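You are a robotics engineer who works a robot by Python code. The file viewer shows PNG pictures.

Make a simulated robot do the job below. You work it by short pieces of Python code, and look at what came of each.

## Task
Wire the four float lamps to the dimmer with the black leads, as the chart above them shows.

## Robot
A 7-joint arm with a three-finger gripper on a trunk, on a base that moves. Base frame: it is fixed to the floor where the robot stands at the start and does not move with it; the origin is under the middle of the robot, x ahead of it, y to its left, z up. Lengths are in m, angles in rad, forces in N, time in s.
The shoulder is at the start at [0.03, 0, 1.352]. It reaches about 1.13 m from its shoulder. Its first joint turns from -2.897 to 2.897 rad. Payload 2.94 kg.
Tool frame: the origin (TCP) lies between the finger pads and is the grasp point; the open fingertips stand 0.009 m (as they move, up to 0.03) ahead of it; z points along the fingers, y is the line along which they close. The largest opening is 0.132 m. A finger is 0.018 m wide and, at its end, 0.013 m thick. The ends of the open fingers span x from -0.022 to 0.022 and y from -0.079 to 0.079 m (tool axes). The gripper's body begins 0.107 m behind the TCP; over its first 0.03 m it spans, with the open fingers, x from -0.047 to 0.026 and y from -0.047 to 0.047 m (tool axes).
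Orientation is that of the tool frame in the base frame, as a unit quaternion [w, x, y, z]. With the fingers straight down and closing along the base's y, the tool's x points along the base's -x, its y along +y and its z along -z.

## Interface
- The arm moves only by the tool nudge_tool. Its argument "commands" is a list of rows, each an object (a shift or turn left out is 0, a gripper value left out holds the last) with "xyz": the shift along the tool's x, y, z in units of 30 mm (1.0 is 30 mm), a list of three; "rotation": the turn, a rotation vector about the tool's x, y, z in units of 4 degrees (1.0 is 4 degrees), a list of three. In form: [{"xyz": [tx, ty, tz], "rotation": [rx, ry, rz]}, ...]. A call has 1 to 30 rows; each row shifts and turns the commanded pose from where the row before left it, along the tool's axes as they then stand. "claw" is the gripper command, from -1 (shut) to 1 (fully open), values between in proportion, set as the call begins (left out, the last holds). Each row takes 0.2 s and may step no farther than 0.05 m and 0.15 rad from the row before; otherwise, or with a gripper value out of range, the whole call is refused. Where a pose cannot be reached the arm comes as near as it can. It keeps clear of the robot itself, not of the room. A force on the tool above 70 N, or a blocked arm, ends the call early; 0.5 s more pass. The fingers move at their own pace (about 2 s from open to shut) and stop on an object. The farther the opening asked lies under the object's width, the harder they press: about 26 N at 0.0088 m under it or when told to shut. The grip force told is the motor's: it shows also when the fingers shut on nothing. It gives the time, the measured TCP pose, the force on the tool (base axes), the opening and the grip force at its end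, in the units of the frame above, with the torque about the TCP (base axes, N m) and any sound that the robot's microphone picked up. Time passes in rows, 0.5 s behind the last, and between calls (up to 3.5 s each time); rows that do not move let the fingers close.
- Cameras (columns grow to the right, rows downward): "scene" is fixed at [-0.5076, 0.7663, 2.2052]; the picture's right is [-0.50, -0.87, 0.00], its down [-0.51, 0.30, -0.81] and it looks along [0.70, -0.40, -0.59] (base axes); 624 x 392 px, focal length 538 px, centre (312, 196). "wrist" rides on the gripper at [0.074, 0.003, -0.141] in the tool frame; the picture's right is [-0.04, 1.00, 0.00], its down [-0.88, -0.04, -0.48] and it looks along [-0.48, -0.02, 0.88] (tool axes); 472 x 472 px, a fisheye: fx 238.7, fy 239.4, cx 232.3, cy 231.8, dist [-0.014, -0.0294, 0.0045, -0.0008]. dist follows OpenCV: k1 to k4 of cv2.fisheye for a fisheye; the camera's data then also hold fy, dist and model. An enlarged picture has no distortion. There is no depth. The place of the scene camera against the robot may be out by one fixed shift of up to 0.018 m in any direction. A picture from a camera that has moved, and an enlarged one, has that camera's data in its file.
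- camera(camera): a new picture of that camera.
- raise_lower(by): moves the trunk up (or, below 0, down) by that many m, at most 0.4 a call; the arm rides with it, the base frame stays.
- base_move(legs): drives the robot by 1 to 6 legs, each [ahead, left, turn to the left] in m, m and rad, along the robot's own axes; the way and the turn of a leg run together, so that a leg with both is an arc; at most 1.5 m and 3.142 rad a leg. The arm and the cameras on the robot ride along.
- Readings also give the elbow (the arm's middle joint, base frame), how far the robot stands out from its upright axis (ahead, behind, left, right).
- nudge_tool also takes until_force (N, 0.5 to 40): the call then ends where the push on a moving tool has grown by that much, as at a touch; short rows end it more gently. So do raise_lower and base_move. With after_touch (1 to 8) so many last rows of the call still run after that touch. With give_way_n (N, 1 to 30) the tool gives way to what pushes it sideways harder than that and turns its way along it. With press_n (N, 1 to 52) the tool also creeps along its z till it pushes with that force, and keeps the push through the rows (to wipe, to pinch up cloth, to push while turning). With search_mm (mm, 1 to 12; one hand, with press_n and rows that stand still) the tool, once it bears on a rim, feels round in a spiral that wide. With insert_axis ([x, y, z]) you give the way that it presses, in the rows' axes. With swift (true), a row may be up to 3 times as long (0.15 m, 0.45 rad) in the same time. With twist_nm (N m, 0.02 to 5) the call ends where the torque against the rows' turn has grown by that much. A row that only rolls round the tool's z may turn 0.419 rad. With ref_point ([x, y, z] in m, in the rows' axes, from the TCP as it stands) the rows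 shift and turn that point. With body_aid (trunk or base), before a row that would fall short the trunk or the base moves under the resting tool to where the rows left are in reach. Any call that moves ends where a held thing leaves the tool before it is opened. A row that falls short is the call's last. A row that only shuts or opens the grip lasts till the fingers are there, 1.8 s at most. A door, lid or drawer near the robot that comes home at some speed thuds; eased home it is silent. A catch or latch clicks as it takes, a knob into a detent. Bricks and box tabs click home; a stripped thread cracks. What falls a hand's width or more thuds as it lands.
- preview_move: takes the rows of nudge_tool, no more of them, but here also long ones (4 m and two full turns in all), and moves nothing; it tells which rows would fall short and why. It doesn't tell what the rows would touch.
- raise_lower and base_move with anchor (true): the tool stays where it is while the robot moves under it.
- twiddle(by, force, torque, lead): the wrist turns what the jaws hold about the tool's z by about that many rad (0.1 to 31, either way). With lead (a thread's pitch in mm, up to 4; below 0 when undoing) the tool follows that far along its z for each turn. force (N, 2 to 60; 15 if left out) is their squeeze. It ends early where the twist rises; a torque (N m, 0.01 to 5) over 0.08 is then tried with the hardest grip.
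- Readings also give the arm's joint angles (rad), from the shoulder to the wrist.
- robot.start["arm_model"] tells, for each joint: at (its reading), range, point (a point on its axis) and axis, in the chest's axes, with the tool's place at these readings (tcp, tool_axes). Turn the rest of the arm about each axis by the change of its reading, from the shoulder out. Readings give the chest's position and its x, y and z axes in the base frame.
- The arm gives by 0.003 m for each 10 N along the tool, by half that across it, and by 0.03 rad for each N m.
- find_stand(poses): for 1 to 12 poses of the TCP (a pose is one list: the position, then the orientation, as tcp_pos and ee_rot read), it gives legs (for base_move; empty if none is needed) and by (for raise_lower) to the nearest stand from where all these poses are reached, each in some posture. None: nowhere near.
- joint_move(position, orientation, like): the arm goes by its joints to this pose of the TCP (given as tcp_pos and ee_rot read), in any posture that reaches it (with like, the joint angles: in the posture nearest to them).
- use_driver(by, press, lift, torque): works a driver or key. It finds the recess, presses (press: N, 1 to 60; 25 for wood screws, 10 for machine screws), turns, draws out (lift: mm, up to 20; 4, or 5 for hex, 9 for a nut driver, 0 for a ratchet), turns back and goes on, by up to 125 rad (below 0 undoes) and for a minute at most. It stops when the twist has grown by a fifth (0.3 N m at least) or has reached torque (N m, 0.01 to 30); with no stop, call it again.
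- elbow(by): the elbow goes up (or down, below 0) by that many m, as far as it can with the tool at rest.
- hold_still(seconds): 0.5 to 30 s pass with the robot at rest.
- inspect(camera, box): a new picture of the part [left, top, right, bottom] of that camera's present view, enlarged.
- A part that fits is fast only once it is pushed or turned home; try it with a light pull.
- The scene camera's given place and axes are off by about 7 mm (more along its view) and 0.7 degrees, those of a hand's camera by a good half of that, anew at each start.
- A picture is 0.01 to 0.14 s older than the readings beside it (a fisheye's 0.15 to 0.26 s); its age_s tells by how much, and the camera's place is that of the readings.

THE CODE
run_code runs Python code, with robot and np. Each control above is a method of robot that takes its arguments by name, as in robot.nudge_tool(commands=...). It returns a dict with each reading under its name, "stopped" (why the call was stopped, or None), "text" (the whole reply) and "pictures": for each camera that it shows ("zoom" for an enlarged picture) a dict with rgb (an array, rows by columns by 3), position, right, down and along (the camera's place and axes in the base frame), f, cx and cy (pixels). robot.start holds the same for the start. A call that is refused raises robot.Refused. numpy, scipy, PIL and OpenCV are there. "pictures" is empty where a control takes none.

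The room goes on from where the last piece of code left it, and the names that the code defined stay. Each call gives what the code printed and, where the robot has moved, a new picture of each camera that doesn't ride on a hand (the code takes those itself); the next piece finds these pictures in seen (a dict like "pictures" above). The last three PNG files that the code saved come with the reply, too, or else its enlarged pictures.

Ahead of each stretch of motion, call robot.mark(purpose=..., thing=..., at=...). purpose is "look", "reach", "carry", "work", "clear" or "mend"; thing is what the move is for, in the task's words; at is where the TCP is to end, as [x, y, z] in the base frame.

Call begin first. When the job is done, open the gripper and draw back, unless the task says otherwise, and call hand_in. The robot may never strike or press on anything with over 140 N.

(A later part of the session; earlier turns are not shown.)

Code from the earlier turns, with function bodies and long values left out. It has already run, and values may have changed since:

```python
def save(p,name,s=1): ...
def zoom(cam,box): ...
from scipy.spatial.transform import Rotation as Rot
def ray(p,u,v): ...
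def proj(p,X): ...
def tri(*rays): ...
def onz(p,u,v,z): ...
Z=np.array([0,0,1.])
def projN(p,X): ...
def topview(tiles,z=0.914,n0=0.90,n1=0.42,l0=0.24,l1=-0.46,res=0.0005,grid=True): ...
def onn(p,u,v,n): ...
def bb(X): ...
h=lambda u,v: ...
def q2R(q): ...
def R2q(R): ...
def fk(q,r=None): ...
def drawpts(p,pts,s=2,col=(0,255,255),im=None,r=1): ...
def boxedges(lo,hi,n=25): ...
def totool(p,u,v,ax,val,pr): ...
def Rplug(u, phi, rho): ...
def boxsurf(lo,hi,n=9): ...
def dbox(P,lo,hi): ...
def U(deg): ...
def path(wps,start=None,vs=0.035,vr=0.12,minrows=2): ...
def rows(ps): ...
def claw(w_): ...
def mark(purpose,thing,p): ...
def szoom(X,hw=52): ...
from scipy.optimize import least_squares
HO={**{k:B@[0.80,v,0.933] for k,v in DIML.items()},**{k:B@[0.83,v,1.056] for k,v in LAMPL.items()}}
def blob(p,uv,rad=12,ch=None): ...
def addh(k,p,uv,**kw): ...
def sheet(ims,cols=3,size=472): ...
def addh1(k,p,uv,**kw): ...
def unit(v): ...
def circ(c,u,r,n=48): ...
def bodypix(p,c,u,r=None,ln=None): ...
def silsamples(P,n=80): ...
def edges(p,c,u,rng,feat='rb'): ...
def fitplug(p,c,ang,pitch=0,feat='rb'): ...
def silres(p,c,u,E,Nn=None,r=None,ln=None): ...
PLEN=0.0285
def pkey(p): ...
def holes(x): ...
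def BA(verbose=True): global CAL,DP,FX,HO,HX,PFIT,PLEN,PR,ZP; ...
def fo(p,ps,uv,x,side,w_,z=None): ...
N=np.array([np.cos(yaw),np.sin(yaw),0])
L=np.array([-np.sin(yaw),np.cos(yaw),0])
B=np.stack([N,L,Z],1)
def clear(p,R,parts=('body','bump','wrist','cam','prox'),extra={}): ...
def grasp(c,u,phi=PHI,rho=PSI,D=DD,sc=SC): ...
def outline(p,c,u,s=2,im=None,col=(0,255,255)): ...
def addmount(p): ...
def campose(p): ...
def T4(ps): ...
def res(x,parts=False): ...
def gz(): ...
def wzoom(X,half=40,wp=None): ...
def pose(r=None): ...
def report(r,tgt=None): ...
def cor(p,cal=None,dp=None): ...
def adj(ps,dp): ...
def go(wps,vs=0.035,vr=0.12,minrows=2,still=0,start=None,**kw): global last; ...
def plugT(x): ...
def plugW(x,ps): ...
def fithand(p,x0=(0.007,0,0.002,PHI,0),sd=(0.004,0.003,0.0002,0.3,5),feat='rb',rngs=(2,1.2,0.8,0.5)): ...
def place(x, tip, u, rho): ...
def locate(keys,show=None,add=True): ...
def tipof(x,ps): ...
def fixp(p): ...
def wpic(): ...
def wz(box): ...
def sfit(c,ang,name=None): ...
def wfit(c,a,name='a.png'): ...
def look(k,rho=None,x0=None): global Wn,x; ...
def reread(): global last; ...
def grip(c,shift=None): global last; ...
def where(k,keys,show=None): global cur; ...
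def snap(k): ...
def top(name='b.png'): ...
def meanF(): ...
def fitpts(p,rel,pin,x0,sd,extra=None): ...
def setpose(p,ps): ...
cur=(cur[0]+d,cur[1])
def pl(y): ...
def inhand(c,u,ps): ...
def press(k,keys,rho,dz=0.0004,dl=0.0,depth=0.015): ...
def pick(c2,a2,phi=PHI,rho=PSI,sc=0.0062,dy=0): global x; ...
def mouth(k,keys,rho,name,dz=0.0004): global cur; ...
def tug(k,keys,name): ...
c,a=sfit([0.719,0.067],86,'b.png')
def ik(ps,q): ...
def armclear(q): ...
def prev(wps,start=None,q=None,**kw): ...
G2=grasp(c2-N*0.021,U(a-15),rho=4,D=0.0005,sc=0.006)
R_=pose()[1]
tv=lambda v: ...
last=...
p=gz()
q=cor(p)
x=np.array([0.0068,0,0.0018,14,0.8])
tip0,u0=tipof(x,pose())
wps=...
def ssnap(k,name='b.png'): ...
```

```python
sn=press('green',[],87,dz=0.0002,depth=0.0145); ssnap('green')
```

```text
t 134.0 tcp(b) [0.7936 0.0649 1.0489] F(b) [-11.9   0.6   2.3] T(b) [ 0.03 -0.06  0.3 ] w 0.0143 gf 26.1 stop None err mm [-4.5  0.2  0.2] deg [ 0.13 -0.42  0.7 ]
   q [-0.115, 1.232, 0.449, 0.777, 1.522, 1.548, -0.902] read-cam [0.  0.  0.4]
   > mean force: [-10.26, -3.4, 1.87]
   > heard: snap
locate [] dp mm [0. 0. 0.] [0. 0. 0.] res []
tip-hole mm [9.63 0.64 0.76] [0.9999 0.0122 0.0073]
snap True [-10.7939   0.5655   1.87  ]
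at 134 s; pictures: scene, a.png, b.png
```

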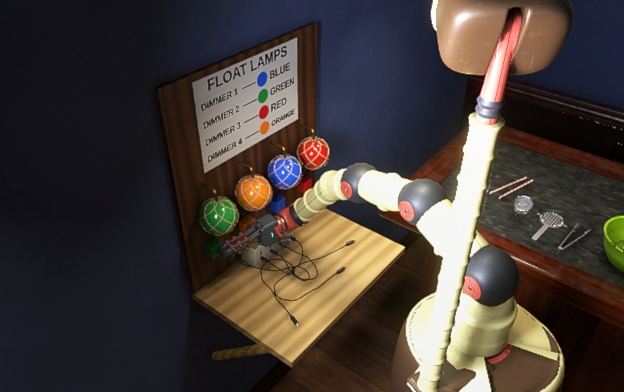

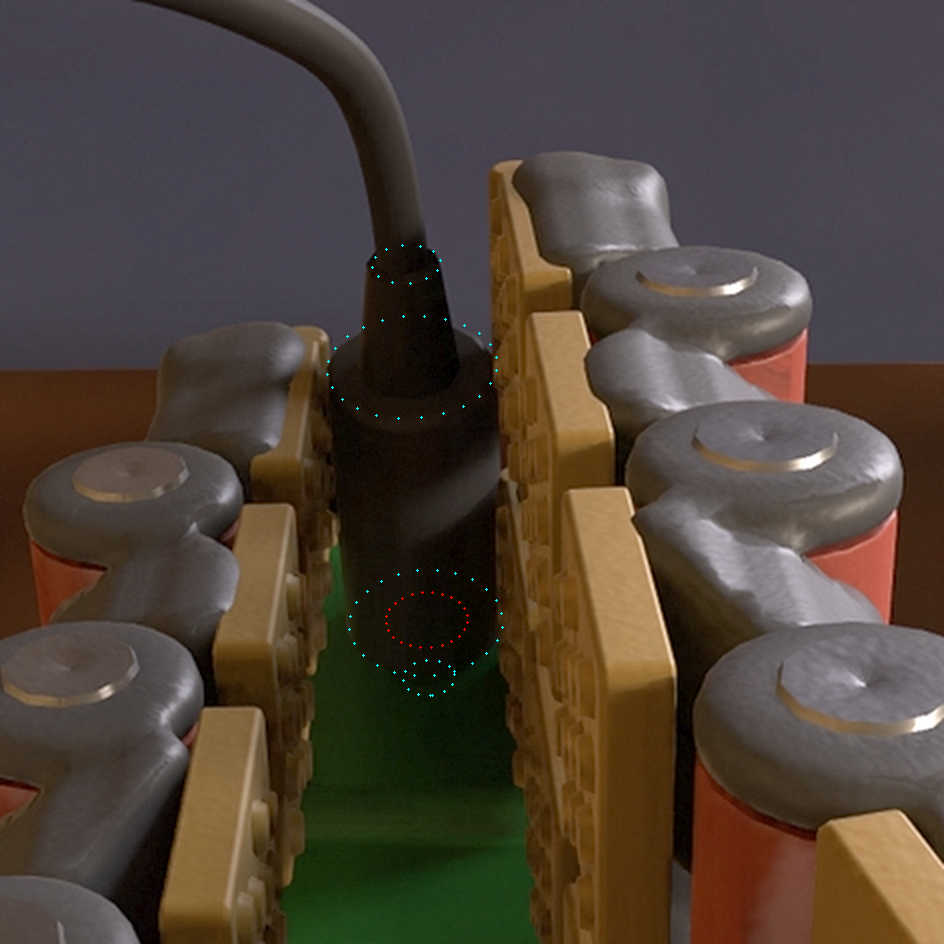

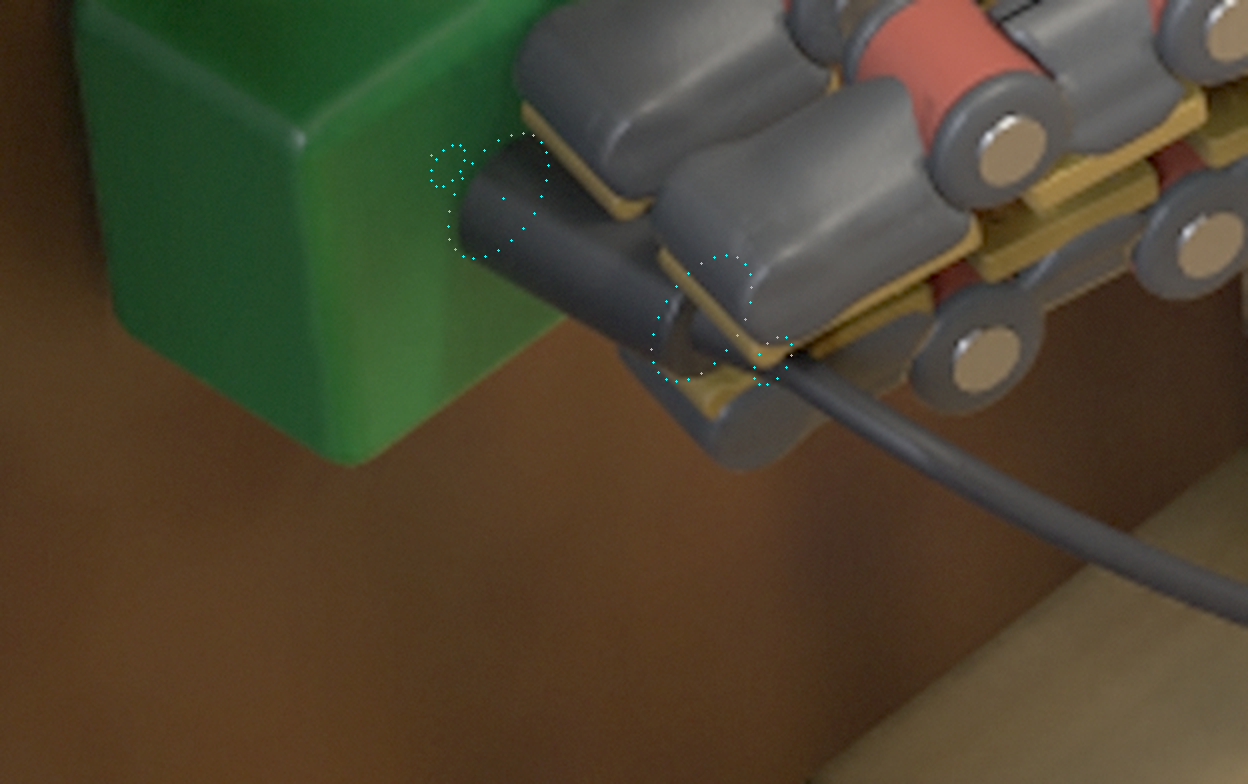

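```python
tug('green',[],'the plug in the green lamp')
top('a.png')
c,a=sfit([0.551,-0.201],-99,'b.png')
G=grasp(c,U(a)); p_,R_=pose()
wps=[(p_-R_[:,2]*0.025-N*0.008,R_),(B@[0.72,-0.01,1.06],Rplug(U(-8),14,72)),(B@[0.61,-0.12,1.03],Rplug(U(-55),14,25)),(G[0]+Z*0.04,G[1]),(G[0]+Z*0.010,G[1])]
q=prev(wps,vs=0.025)
```

```text
t 135.8 tcp(b) [0.7926 0.0653 1.0496] F(b) [ 3.9 -0.5 -2.4] T(b) [-0.06  0.09 -0.12] w 0.0143 gf 26.0 stop None err mm [5.3 0.4 0.7] deg [-0.32  0.13 -1.07]
   q [-0.113, 1.192, 0.475, 0.813, 1.532, 1.532, -0.927] read-cam [0.  0.  0.3]
   > mean force: [4.17, 1.22, -2.05]
locate [] dp mm [0. 0. 0.] [0. 0. 0.] res []
tip-hole mm [9.12 0.34 1.22] [ 1.     -0.0065  0.0051]
pull [ 4.3281 -0.3806 -2.05  ]
scene fit [ 0.5502 -0.2015  0.9054] -99.7 52
25 rows; clearance (0.011, 'bump/borange') forearm 0.038 q end [-0.16  0.44  0.85  1.49  2.31 -0.32 -0.81] max dq 0.13
every row is in reach
at 136 s; pictures: scene, a.png, b.png
```

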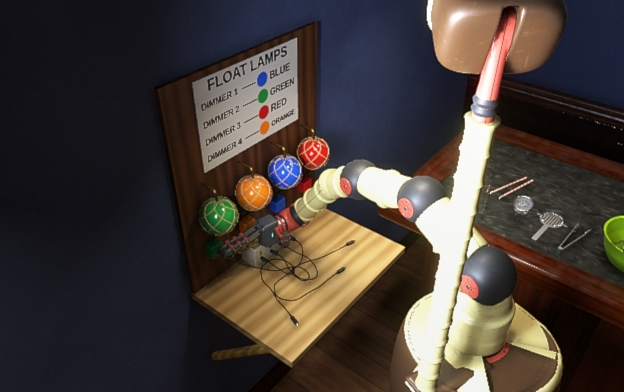

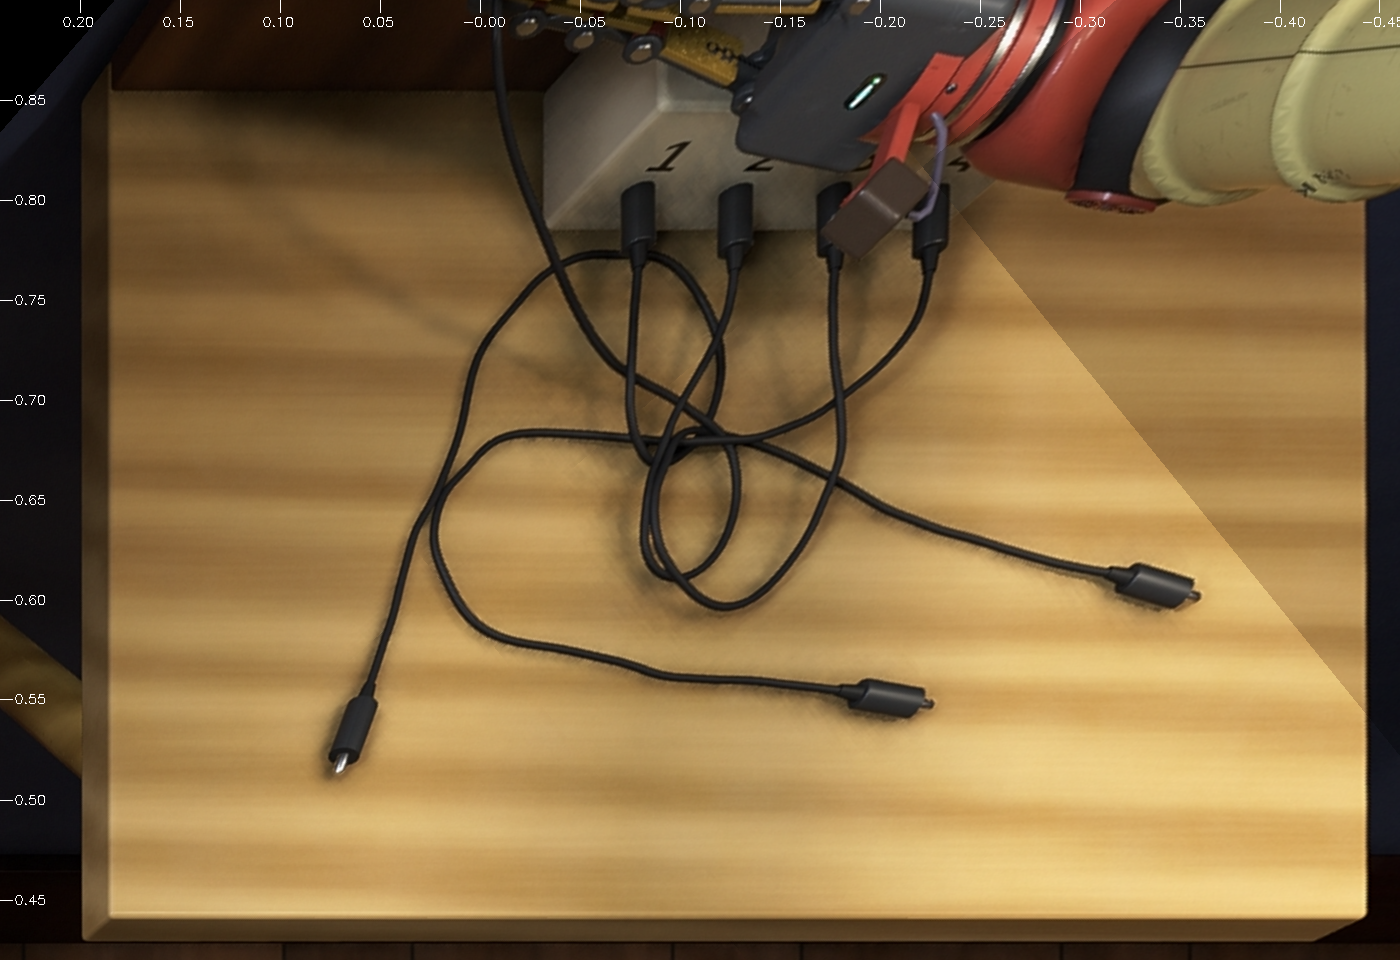

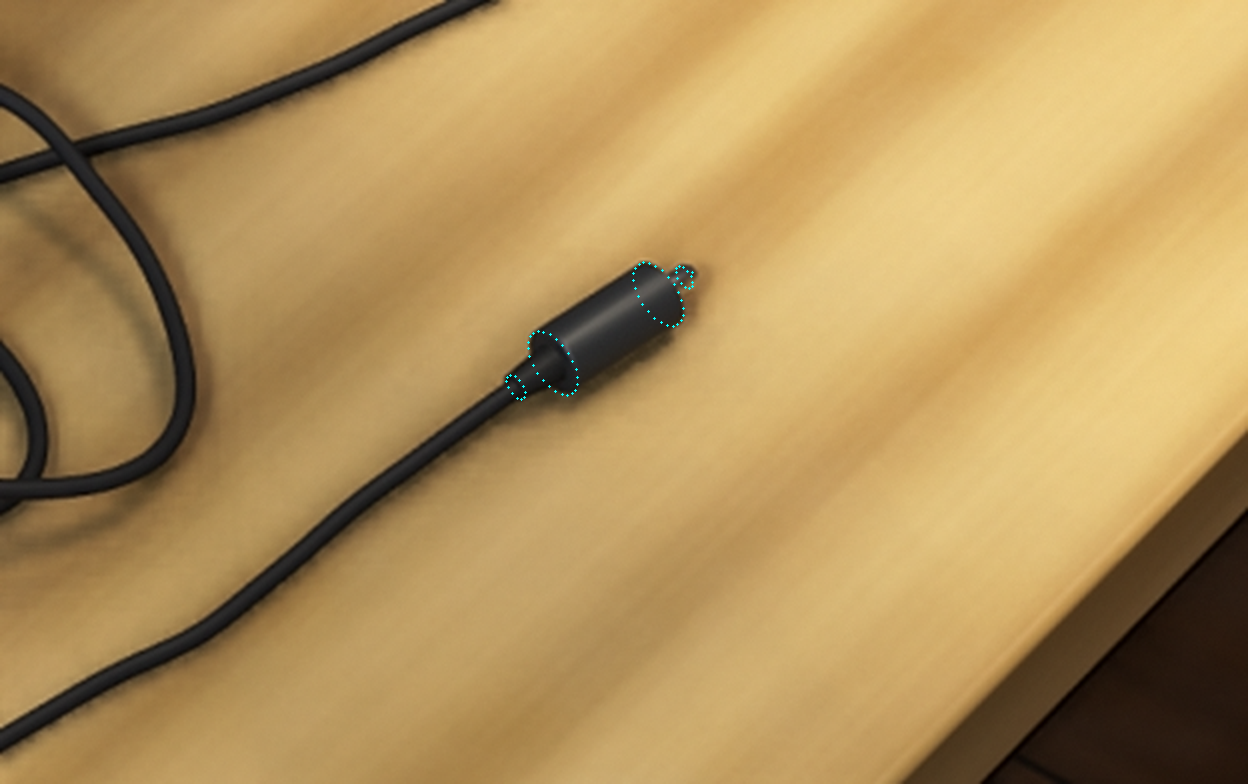

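```python
wps=[(p_-R_[:,2]*0.025-N*0.008,R_),(B@[0.72,-0.01,1.06],Rplug(U(0),14,72)),(B@[0.64,-0.09,1.045],Rplug(U(-12),14,15)),(B@[0.585,-0.16,1.01],Rplug(U(-60),14,0)),(G[0]+Z*0.035,G[1]),(G[0]+Z*0.010,G[1])]
q=prev(wps,vs=0.025,vr=0.135)
```

```text
28 rows; clearance (0.011, 'bump/borange') forearm 0.038 q end [-0.16  0.46  0.81  1.52 -0.86  0.31  2.36] max dq 0.5
every row is in reach
at 136 s; pictures: scene
```

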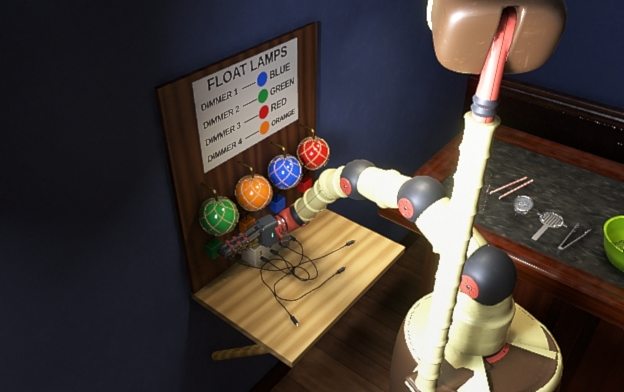

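```python
wps=[(p_-R_[:,2]*0.025-N*0.008,R_),(B@[0.715,-0.01,1.06],Rplug(U(0),11,72)),(B@[0.63,-0.09,1.035],Rplug(U(-22),4,15)),(B@[0.578,-0.16,1.0],Rplug(U(-68),7,0)),(G[0]+Z*0.035,G[1]),(G[0]+Z*0.010,G[1])]
q=prev(wps,vs=0.025,vr=0.135)
wpsB=[(p_-R_[:,2]*0.025-N*0.008,R_),(B@[0.72,-0.01,1.06],Rplug(U(-8),14,72)),(B@[0.61,-0.12,1.03],Rplug(U(-55),14,25)),(G[0]+Z*0.04,G[1]),(G[0]+Z*0.010,G[1])]
q=np.array(last['joint angles'])
for ps in path(wpsB,vs=0.025): q=ik(ps,q); print(np.round(q,2))
```

```text
27 rows; clearance (0.011, 'bump/borange') forearm 0.038 q end [-0.16  0.42  0.89  1.46 -0.81  0.33  2.31] max dq 0.27
every row is in reach
[-0.11  1.21  0.47  0.8   1.53  1.53 -0.92]
[-0.1   1.2   0.47  0.81  1.52  1.54 -0.92]
[-0.08  1.19  0.48  0.82  1.51  1.56 -0.93]
[-0.05  1.12  0.52  0.88  1.48  1.53 -0.98]
[-0.02  1.    0.58  0.98  1.45  1.46 -1.03]
[ 0.    0.87  0.64  1.1   1.43  1.35 -1.09]
[ 0.02  0.77  0.68  1.19  1.43  1.24 -1.14]
[ 0.03  0.67  0.72  1.28  1.44  1.12 -1.17]
[ 0.03  0.58  0.75  1.36  1.47  1.   -1.2 ]
[ 0.03  0.49  0.78  1.43  1.51  0.88 -1.23]
[ 0.02  0.42  0.81  1.49  1.57  0.76 -1.25]
[ 0.    0.36  0.83  1.54  1.63  0.65 -1.26]
[-0.02  0.3   0.86  1.58  1.71  0.54 -1.26]
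[-0.05  0.26  0.88  1.6   1.79  0.43 -1.26]
[-0.07  0.22  0.91  1.61  1.87  0.32 -1.24]
[-0.1   0.2   0.92  1.62  1.95  0.22 -1.21]
[-0.12  0.19  0.93  1.62  2.01  0.13 -1.17]
[-0.14  0.19  0.93  1.62  2.07  0.04 -1.12]
[-0.15  0.21  0.9   1.62  2.12 -0.04 -1.07]
[-0.16  0.24  0.87  1.63  2.17 -0.11 -1.03]
[-0.17  0.27  0.83  1.63  2.23 -0.18 -0.99]
[-0.16  0.31  0.81  1.62  2.3  -0.25 -0.95]
[-0.16  0.36  0.79  1.59  2.35 -0.31 -0.92]
[-0.16  0.41  0.81  1.54  2.36 -0.34 -0.86]
[-0.16  0.43  0.84  1.51  2.32 -0.33 -0.83]
[-0.16  0.44  0.85  1.49  2.31 -0.32 -0.81]
at 136 s; pictures: scene
```

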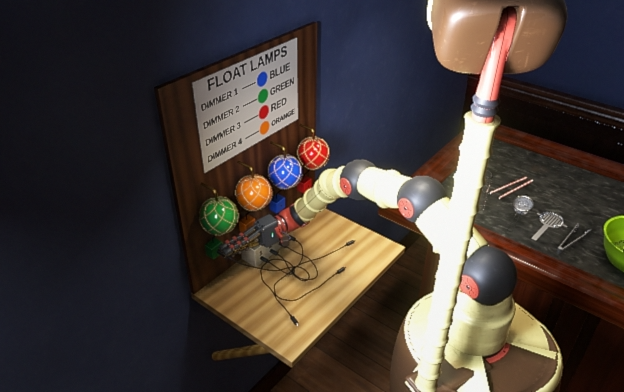

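```python
mark('clear','black lead plug in the green lamp',wpsB[0][0])
grip(claw(0.027))
mark('reach','black lead plug for the orange lamp',G[0])
go(wpsB,vs=0.025,still=2)
c2,a2=wfit(c,a)
S=cor(szoom(HO['green']-N*0.02,26)); S['rgb']=(255*(S['rgb']/255.)**0.6).astype(np.uint8); save(outline(S,HO['green']-N*PLEN/2,N),'b.png')
```

```text
t 137.6 tcp(b) [0.7903 0.0652 1.0499] F(b) [0.  0.6 0. ] T(b) [0.02 0.05 0.02] w 0.0270 gf 0.1 stop None
   q [-0.113, 1.194, 0.476, 0.813, 1.538, 1.532, -0.93] read-cam [-0.3 -0.1  0.3]
   > mean force: [0.93, 0.45, -0.79]
t 143.0 tcp(b) [ 0.5499 -0.1881  0.9428] F(b) [-0.3  0.1 -0.1] T(b) [-0.03 -0.01  0.03] w 0.0270 gf 0.1 stop None err mm [ 0.6 -1.4  0.6] deg [0.33 0.45 0.16]
   q [-0.157, 0.522, 0.696, 1.593, 2.264, -0.305, -0.766] read-cam [ 0.2 -0.1  0.3]
   > mean force: [-0.06, -0.14, -0.51]
wrist fit [ 0.5504 -0.2015  0.9054] -99.8 diff mm [ 0.3 -0.   0. ] 66
at 143 s; pictures: scene, a.png, b.png
```

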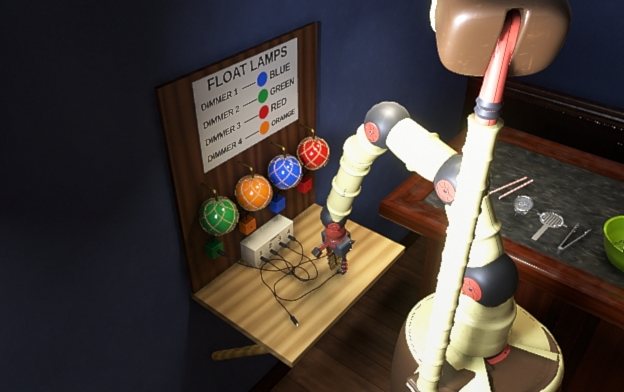

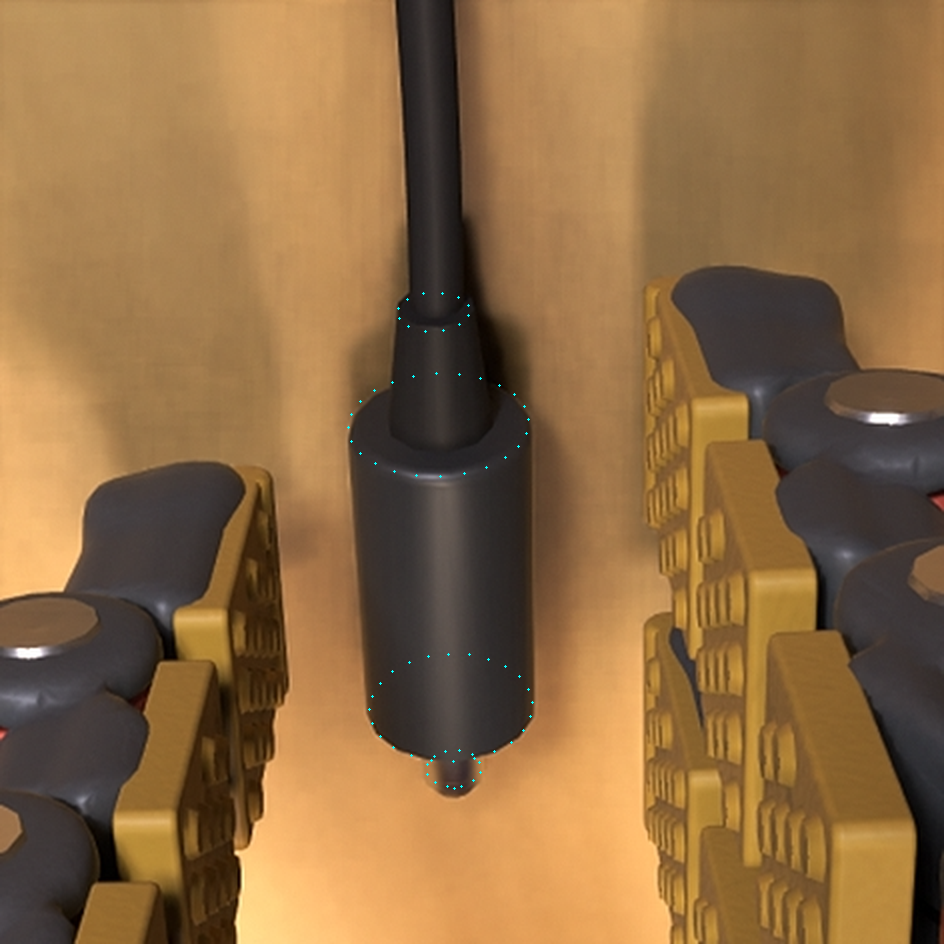

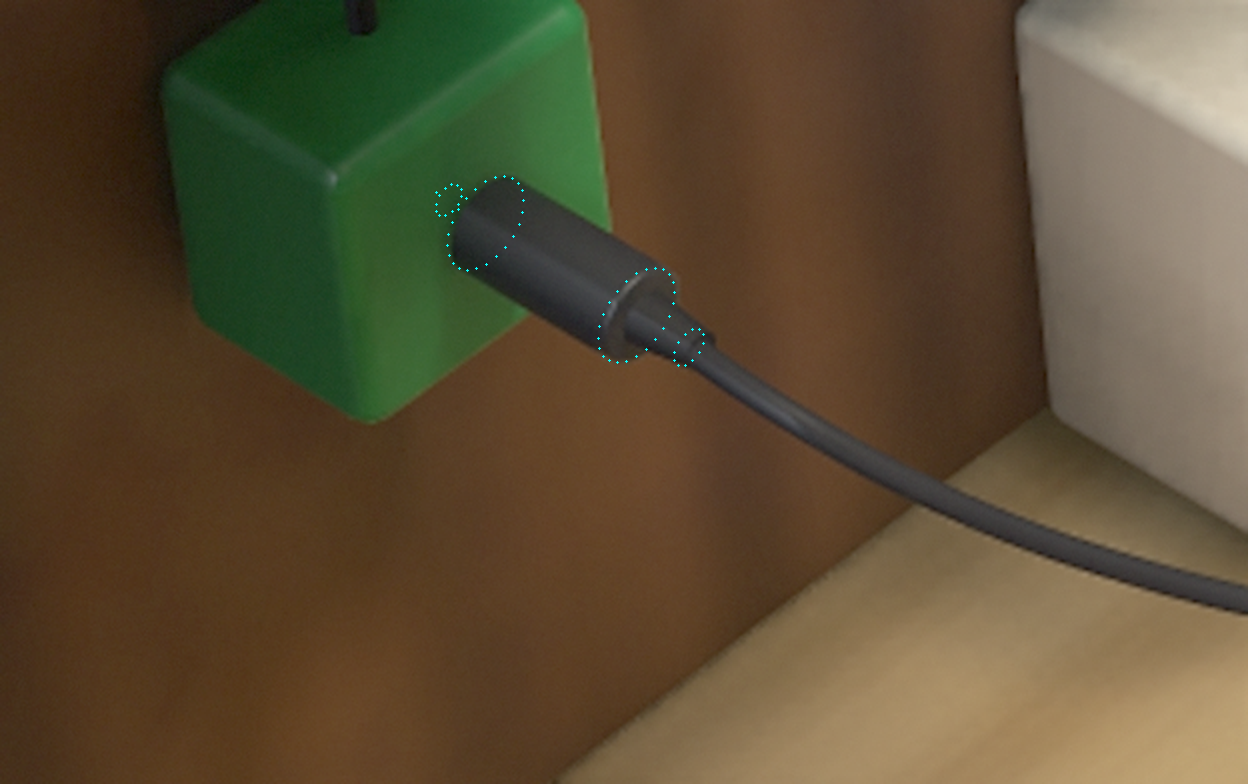

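```python
pick(c2,a2)
tip0,u0=tipof(x,pose())
wps=[place(x,tip0+Z*0.02+N*0.002,U(a2+3),8),place(x,B@[0.63,-0.15,1.0],U(-52),27),place(x,B@[0.735,-0.075,1.04],U(-7),74),place(x,HO['orange']-N*0.04,N,87),place(x,HO['orange']-N*0.010,N,87)]
prev(wps,vs=0.022)
```

```text
t 145.2 tcp(b) [ 0.5509 -0.1877  0.9339] F(b) [-0.3 -1.6  0.4] T(b) [ 0.01  0.02 -0.01] w 0.0270 gf 0.1 stop None err mm [1.4 0.  0.4] deg [-0.22 -0.21  0.31]
   q [-0.161, 0.515, 0.745, 1.559, 2.197, -0.298, -0.695] read-cam [0.2 0.4 0.2]
   > mean force: [-0.1, -0.05, 0.61]
height over G mm 1.6928311919292005
in hand s,y,D mm [ 6.96 -1.57  0.5 ] pitch,yaw [14.  -0.6] inl 41 67
t 146.7 tcp(b) [ 0.5495 -0.1879  0.9311] F(b) [-2.   1.7  4.4] T(b) [0.07 0.01 0.02] w 0.0138 gf 25.7 stop None
   q [-0.159, 0.52, 0.745, 1.557, 2.197, -0.297, -0.696] read-cam [0.3 0.2 0.1]
   > mean force: [-2.62, 0.63, 5.37]
height over G mm -1.0784985515821521
in hand s,y,D mm [ 7.21 -0.19  1.76] pitch,yaw [13.9 -0.2] inl 36 57
24 rows; clearance (0.03, 'bump/bblue') forearm 0.057 q end [ 0.09  1.33  0.5   0.47  1.39  1.7  -0.76] max dq 0.16
every row is in reach
at 147 s; pictures: scene, b.png, a.png
```

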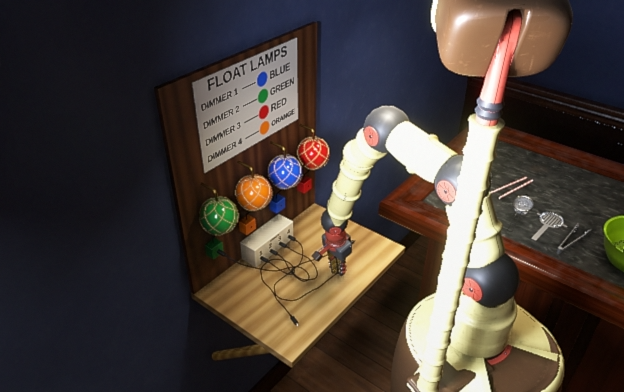

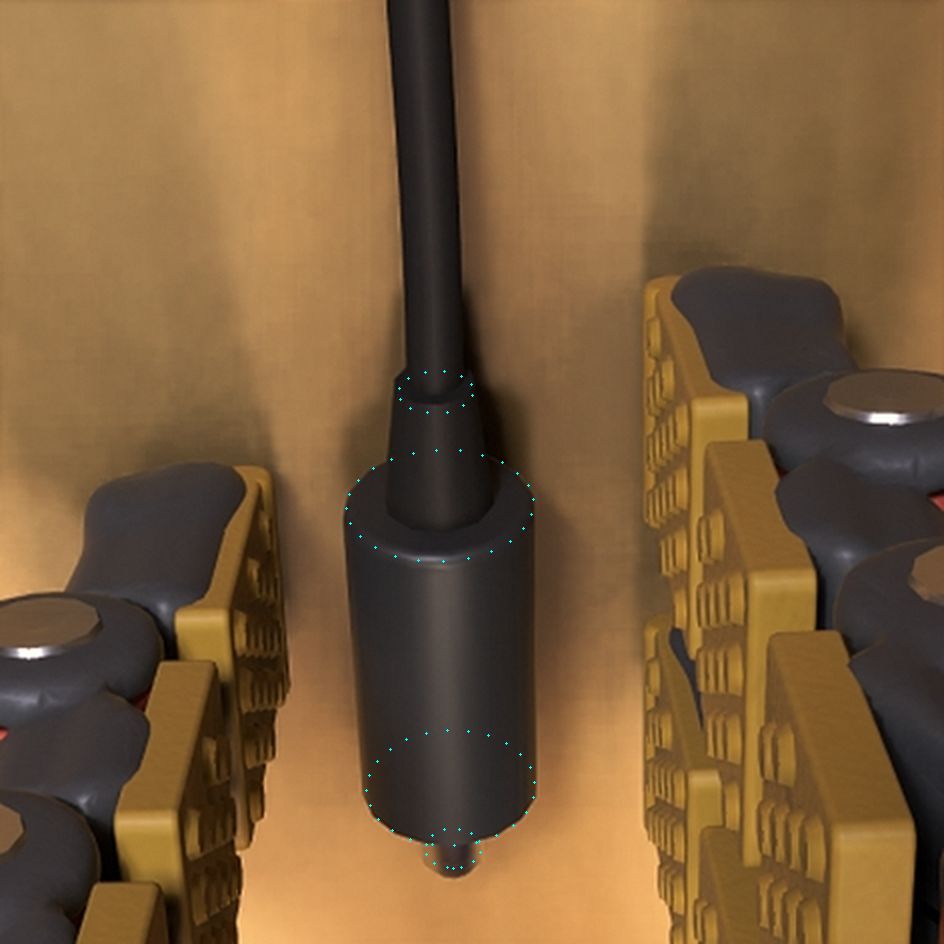

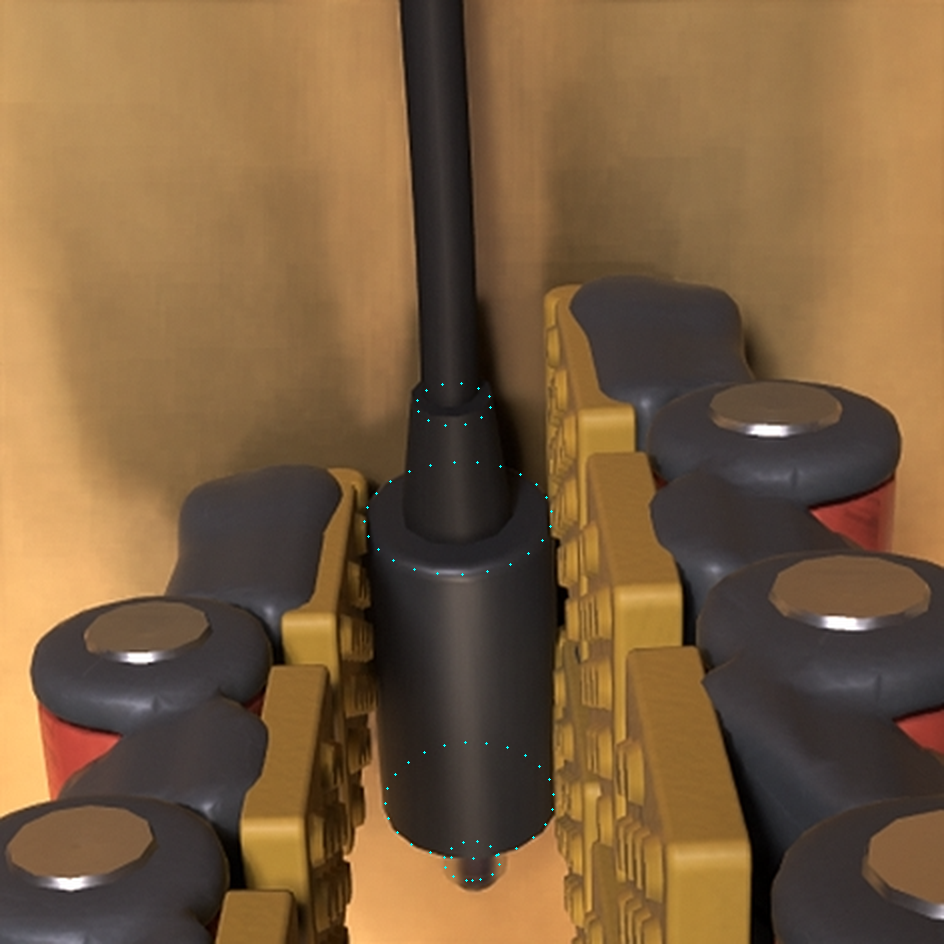

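```python
x=np.array([0.0068,-0.0002,0.0022,14,-0.2]); tip0,u0=tipof(x,pose())
wps=[place(x,tip0+Z*0.02+N*0.002,U(a2+3),8),place(x,B@[0.63,-0.15,1.0],U(-52),27),place(x,B@[0.70,-0.095,1.033],U(-18),62)]
prev(wps,vs=0.022)
mark('carry','black lead plug to the orange lamp',place(x,HO['orange']-N*0.010,N,87)[0])
go(wps,vs=0.022)
last=robot.base_move(legs=[[0.128,-0.035,0]],anchor=True); report(last,wps[-1]); print(last['robot x, y, heading'],last['chest position'])
print(robot.camera(camera='scene')['pictures']['scene']['position'])
cur=locate(['orange'],'c.png',add=False)
save(wpic(),'a.png',2)
```

```text
18 rows; clearance (0.068, 'prox/table') forearm 0.177 q end [ 0.17  0.52  1.05  1.05  1.36  1.14 -1.12] max dq 0.12
every row is in reach
t 151.4 tcp(b) [ 0.6587 -0.1057  1.0454] F(b) [-0.2  0.2  0.3] T(b) [ 0.01 -0.04  0.03] w 0.0139 gf 25.6 stop None err mm [ 1.8  0.2 -0.3] deg [ 0.01  0.23 -0.28]
   q [0.162, 0.511, 1.014, 1.114, 1.379, 1.133, -1.143] read-cam [ 0.1 -0.   0.2]
t 154.5 tcp(b) [ 0.6587 -0.1053  1.0457] F(b) [ 0.3  0.2 -0.3] T(b) [-0.05 -0.02 -0.02] w 0.0139 gf 25.3 stop None err mm [ 1.8  0.6 -0.1] deg [ 0.23 -0.17  0.02]
   q [0.133, 0.239, 1.208, 1.398, 1.506, 1.1, -1.377] read-cam [0.1 0.  0.3]
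[0.1266, -0.038, -0.005] [0.1339, -0.0324, 1.3479]
[-0.5076  0.7663  2.2052]
locate [] dp mm [0. 0. 0.] [0. 0. 0.] res []
at 154 s; pictures: scene, c.png, a.png
```

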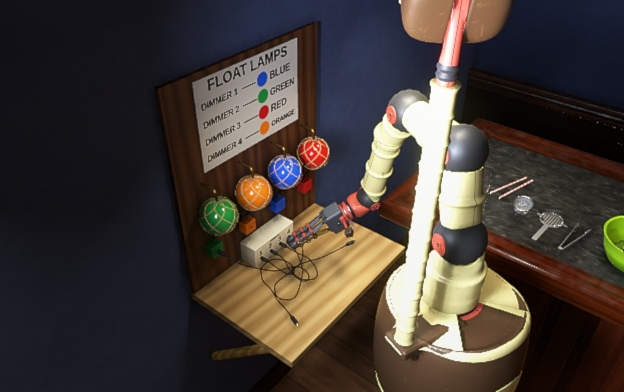

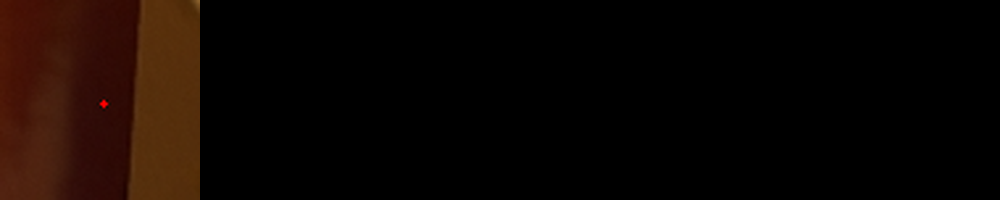

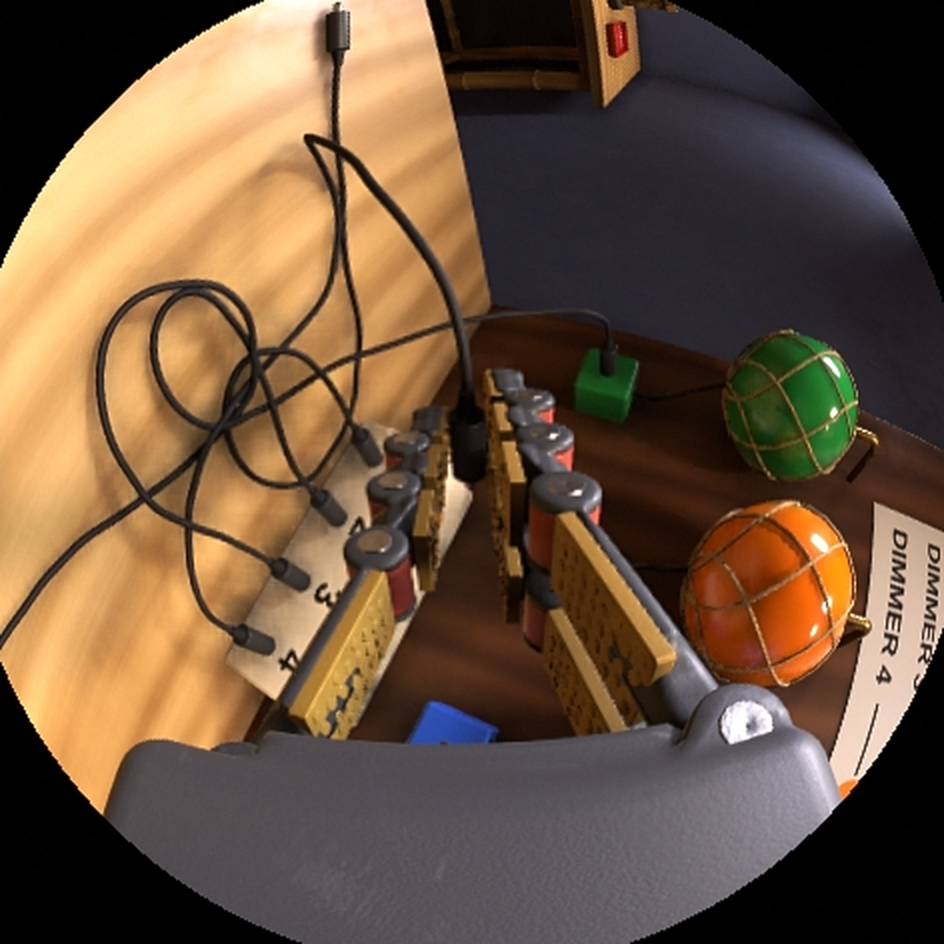

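```python
p=wz([100,200,200,340]); im=None
for k in (1,2,3,4): im=outline(cor(p),HO[k]-N*PLEN/2,N,im=im)
save(im,'a.png')
S=cor(szoom(tipof(x,pose())[0]-N*0.02,22)); S['rgb']=(255*(S['rgb']/255.)**0.6).astype(np.uint8); save(outline(S,*plugW(x,pose())),'b.png')
for rho in (87,90,93):
    wps=[place(x,B@[0.745,-0.068,1.044],U(-3),rho-5),place(x,HO['orange']-N*0.04,N,rho),place(x,HO['orange']+N*0.014,N,rho)]
    prev(wps,vs=0.018)
```

```text
11 rows; clearance (0.005, 'bump/bblue') forearm 0.028 q end [ 0.04  0.95  0.84  0.77  1.41  1.62 -1.02] max dq 0.12
every row is in reach
12 rows; clearance (0.005, 'bump/bblue') forearm 0.037 q end [ 0.04  0.99  0.83  0.75  1.43  1.66 -1.02] max dq 0.11
every row is in reach
12 rows; clearance (0.005, 'bump/bblue') forearm 0.046 q end [ 0.04  1.03  0.82  0.73  1.46  1.7  -1.01] max dq 0.12
every row is in reach
at 154 s; pictures: scene, a.png, b.png
```

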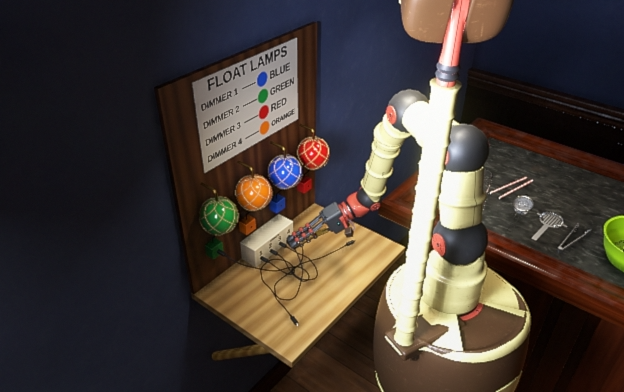

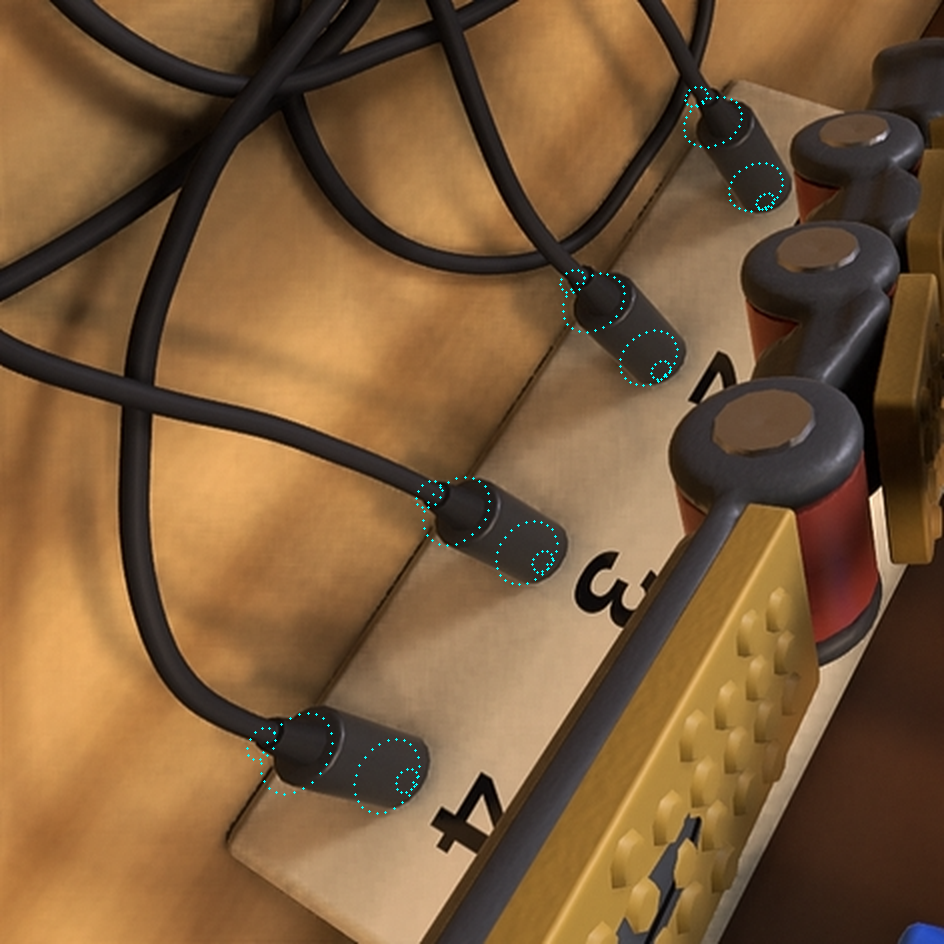

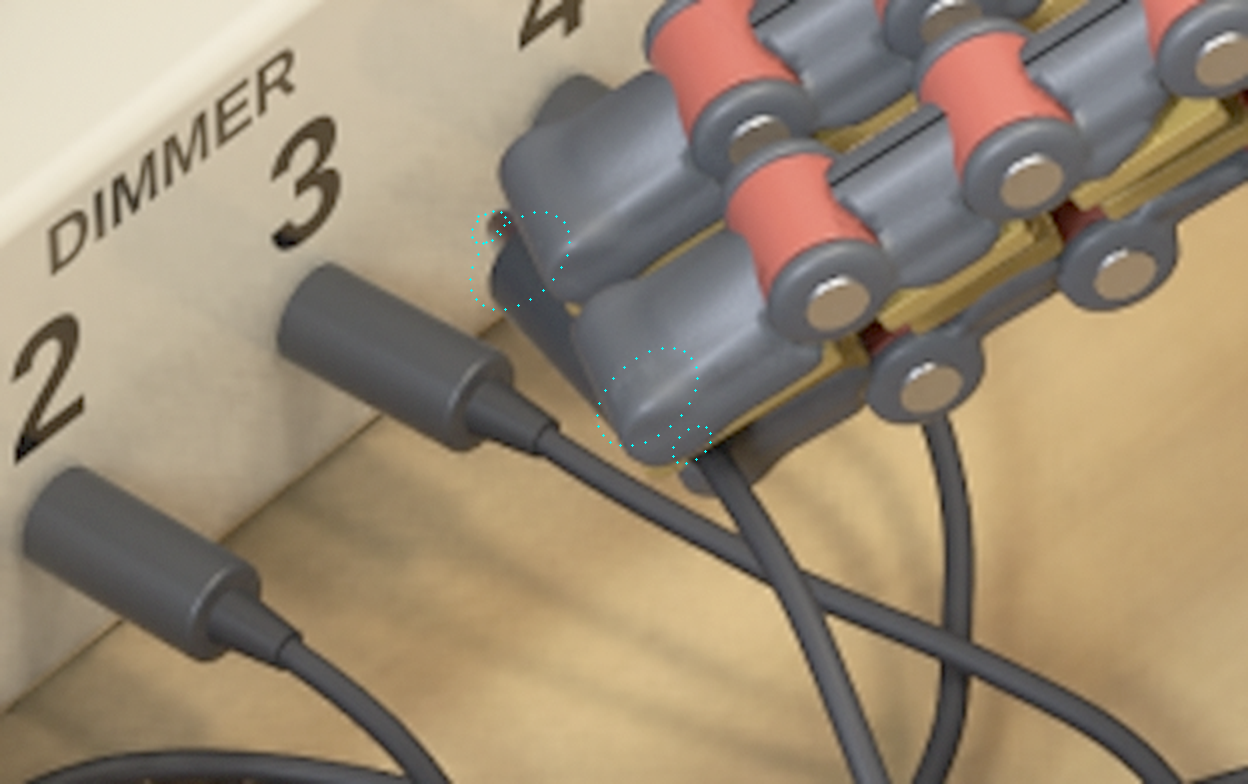

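```python
ODO=np.zeros(3); PIV=B@[0.7,-0.13,0]
def odo(ps,o):
    D=Rot.from_rotvec([0,0,o[2]]).as_matrix(); return PIV+D@(ps[0]-PIV)+N*o[0]+L*o[1],D@ps[1]
cA,aA=sfit([0.535,0.063],158)
views=[(wz([100,200,200,340]),[(HO[k]-N*(PLEN/2+0.0005),N) for k in (1,2,3,4)]),(wzoom(HO['green'],30),[(HO['green']-N*(PLEN/2+0.0005),N)]),(wpic(),[(cA,U(aA))])]
o=np.array([0,-0.003,0,0.]); ps0=pose()
def cam(p,o):
    t,R=odo(ps0,o); return cor(setpose(p,(t+Z*o[3],R)))
for rng in (3,2,1.2,0.8):
    EE=[]
    for p,pl_ in views:
        q=cam(p,o)
        for c_,u_ in pl_:
            sc=p['f']/np.linalg.norm(c_-q['position'])*0.001; EE.append((p,c_,u_,edges(q,c_,u_,max(rng*sc,1.5),'v')[0],sc))
    def f(o): return np.concatenate([silres(cam(p,o),c_,u_,E)/sc for p,c_,u_,E,sc in EE]+[[o[3]/0.0005,o[2]/0.01]])
    s=least_squares(f,o,x_scale=.001,loss='cauchy',f_scale=0.4); o=s.x; print(o,np.median(np.abs(s.fun)),[len(e[3]) for e in EE])
ims=[]
for p,pl_ in views:
    im=None
    for c_,u_ in pl_: im=outline(cam(p,o),c_,u_,im=im)
    ims.append(im)
save(sheet(ims[:2]+[ims[2][:200,240:440]],3,600),'a.png')
save(outline(S,*plugW(x,odo(ps0,o))),'b.png')
```

```text
scene fit [0.534  0.0645 0.9054] 159.8 67
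[-0.0022 -0.0018  0.0038 -0.0005] 0.2818329294914875 [74, 78, 71, 80, 23, 72]
[-0.0026 -0.0019  0.0042 -0.0004] 0.2683143858652281 [77, 76, 79, 76, 37, 75]
[-0.0027 -0.0018  0.004  -0.0004] 0.2907548249427047 [76, 76, 76, 74, 30, 75]
[-0.0027 -0.0018  0.004  -0.0005] 0.2562525779267342 [74, 74, 67, 73, 25, 75]
at 154 s; pictures: a.png, b.png
```

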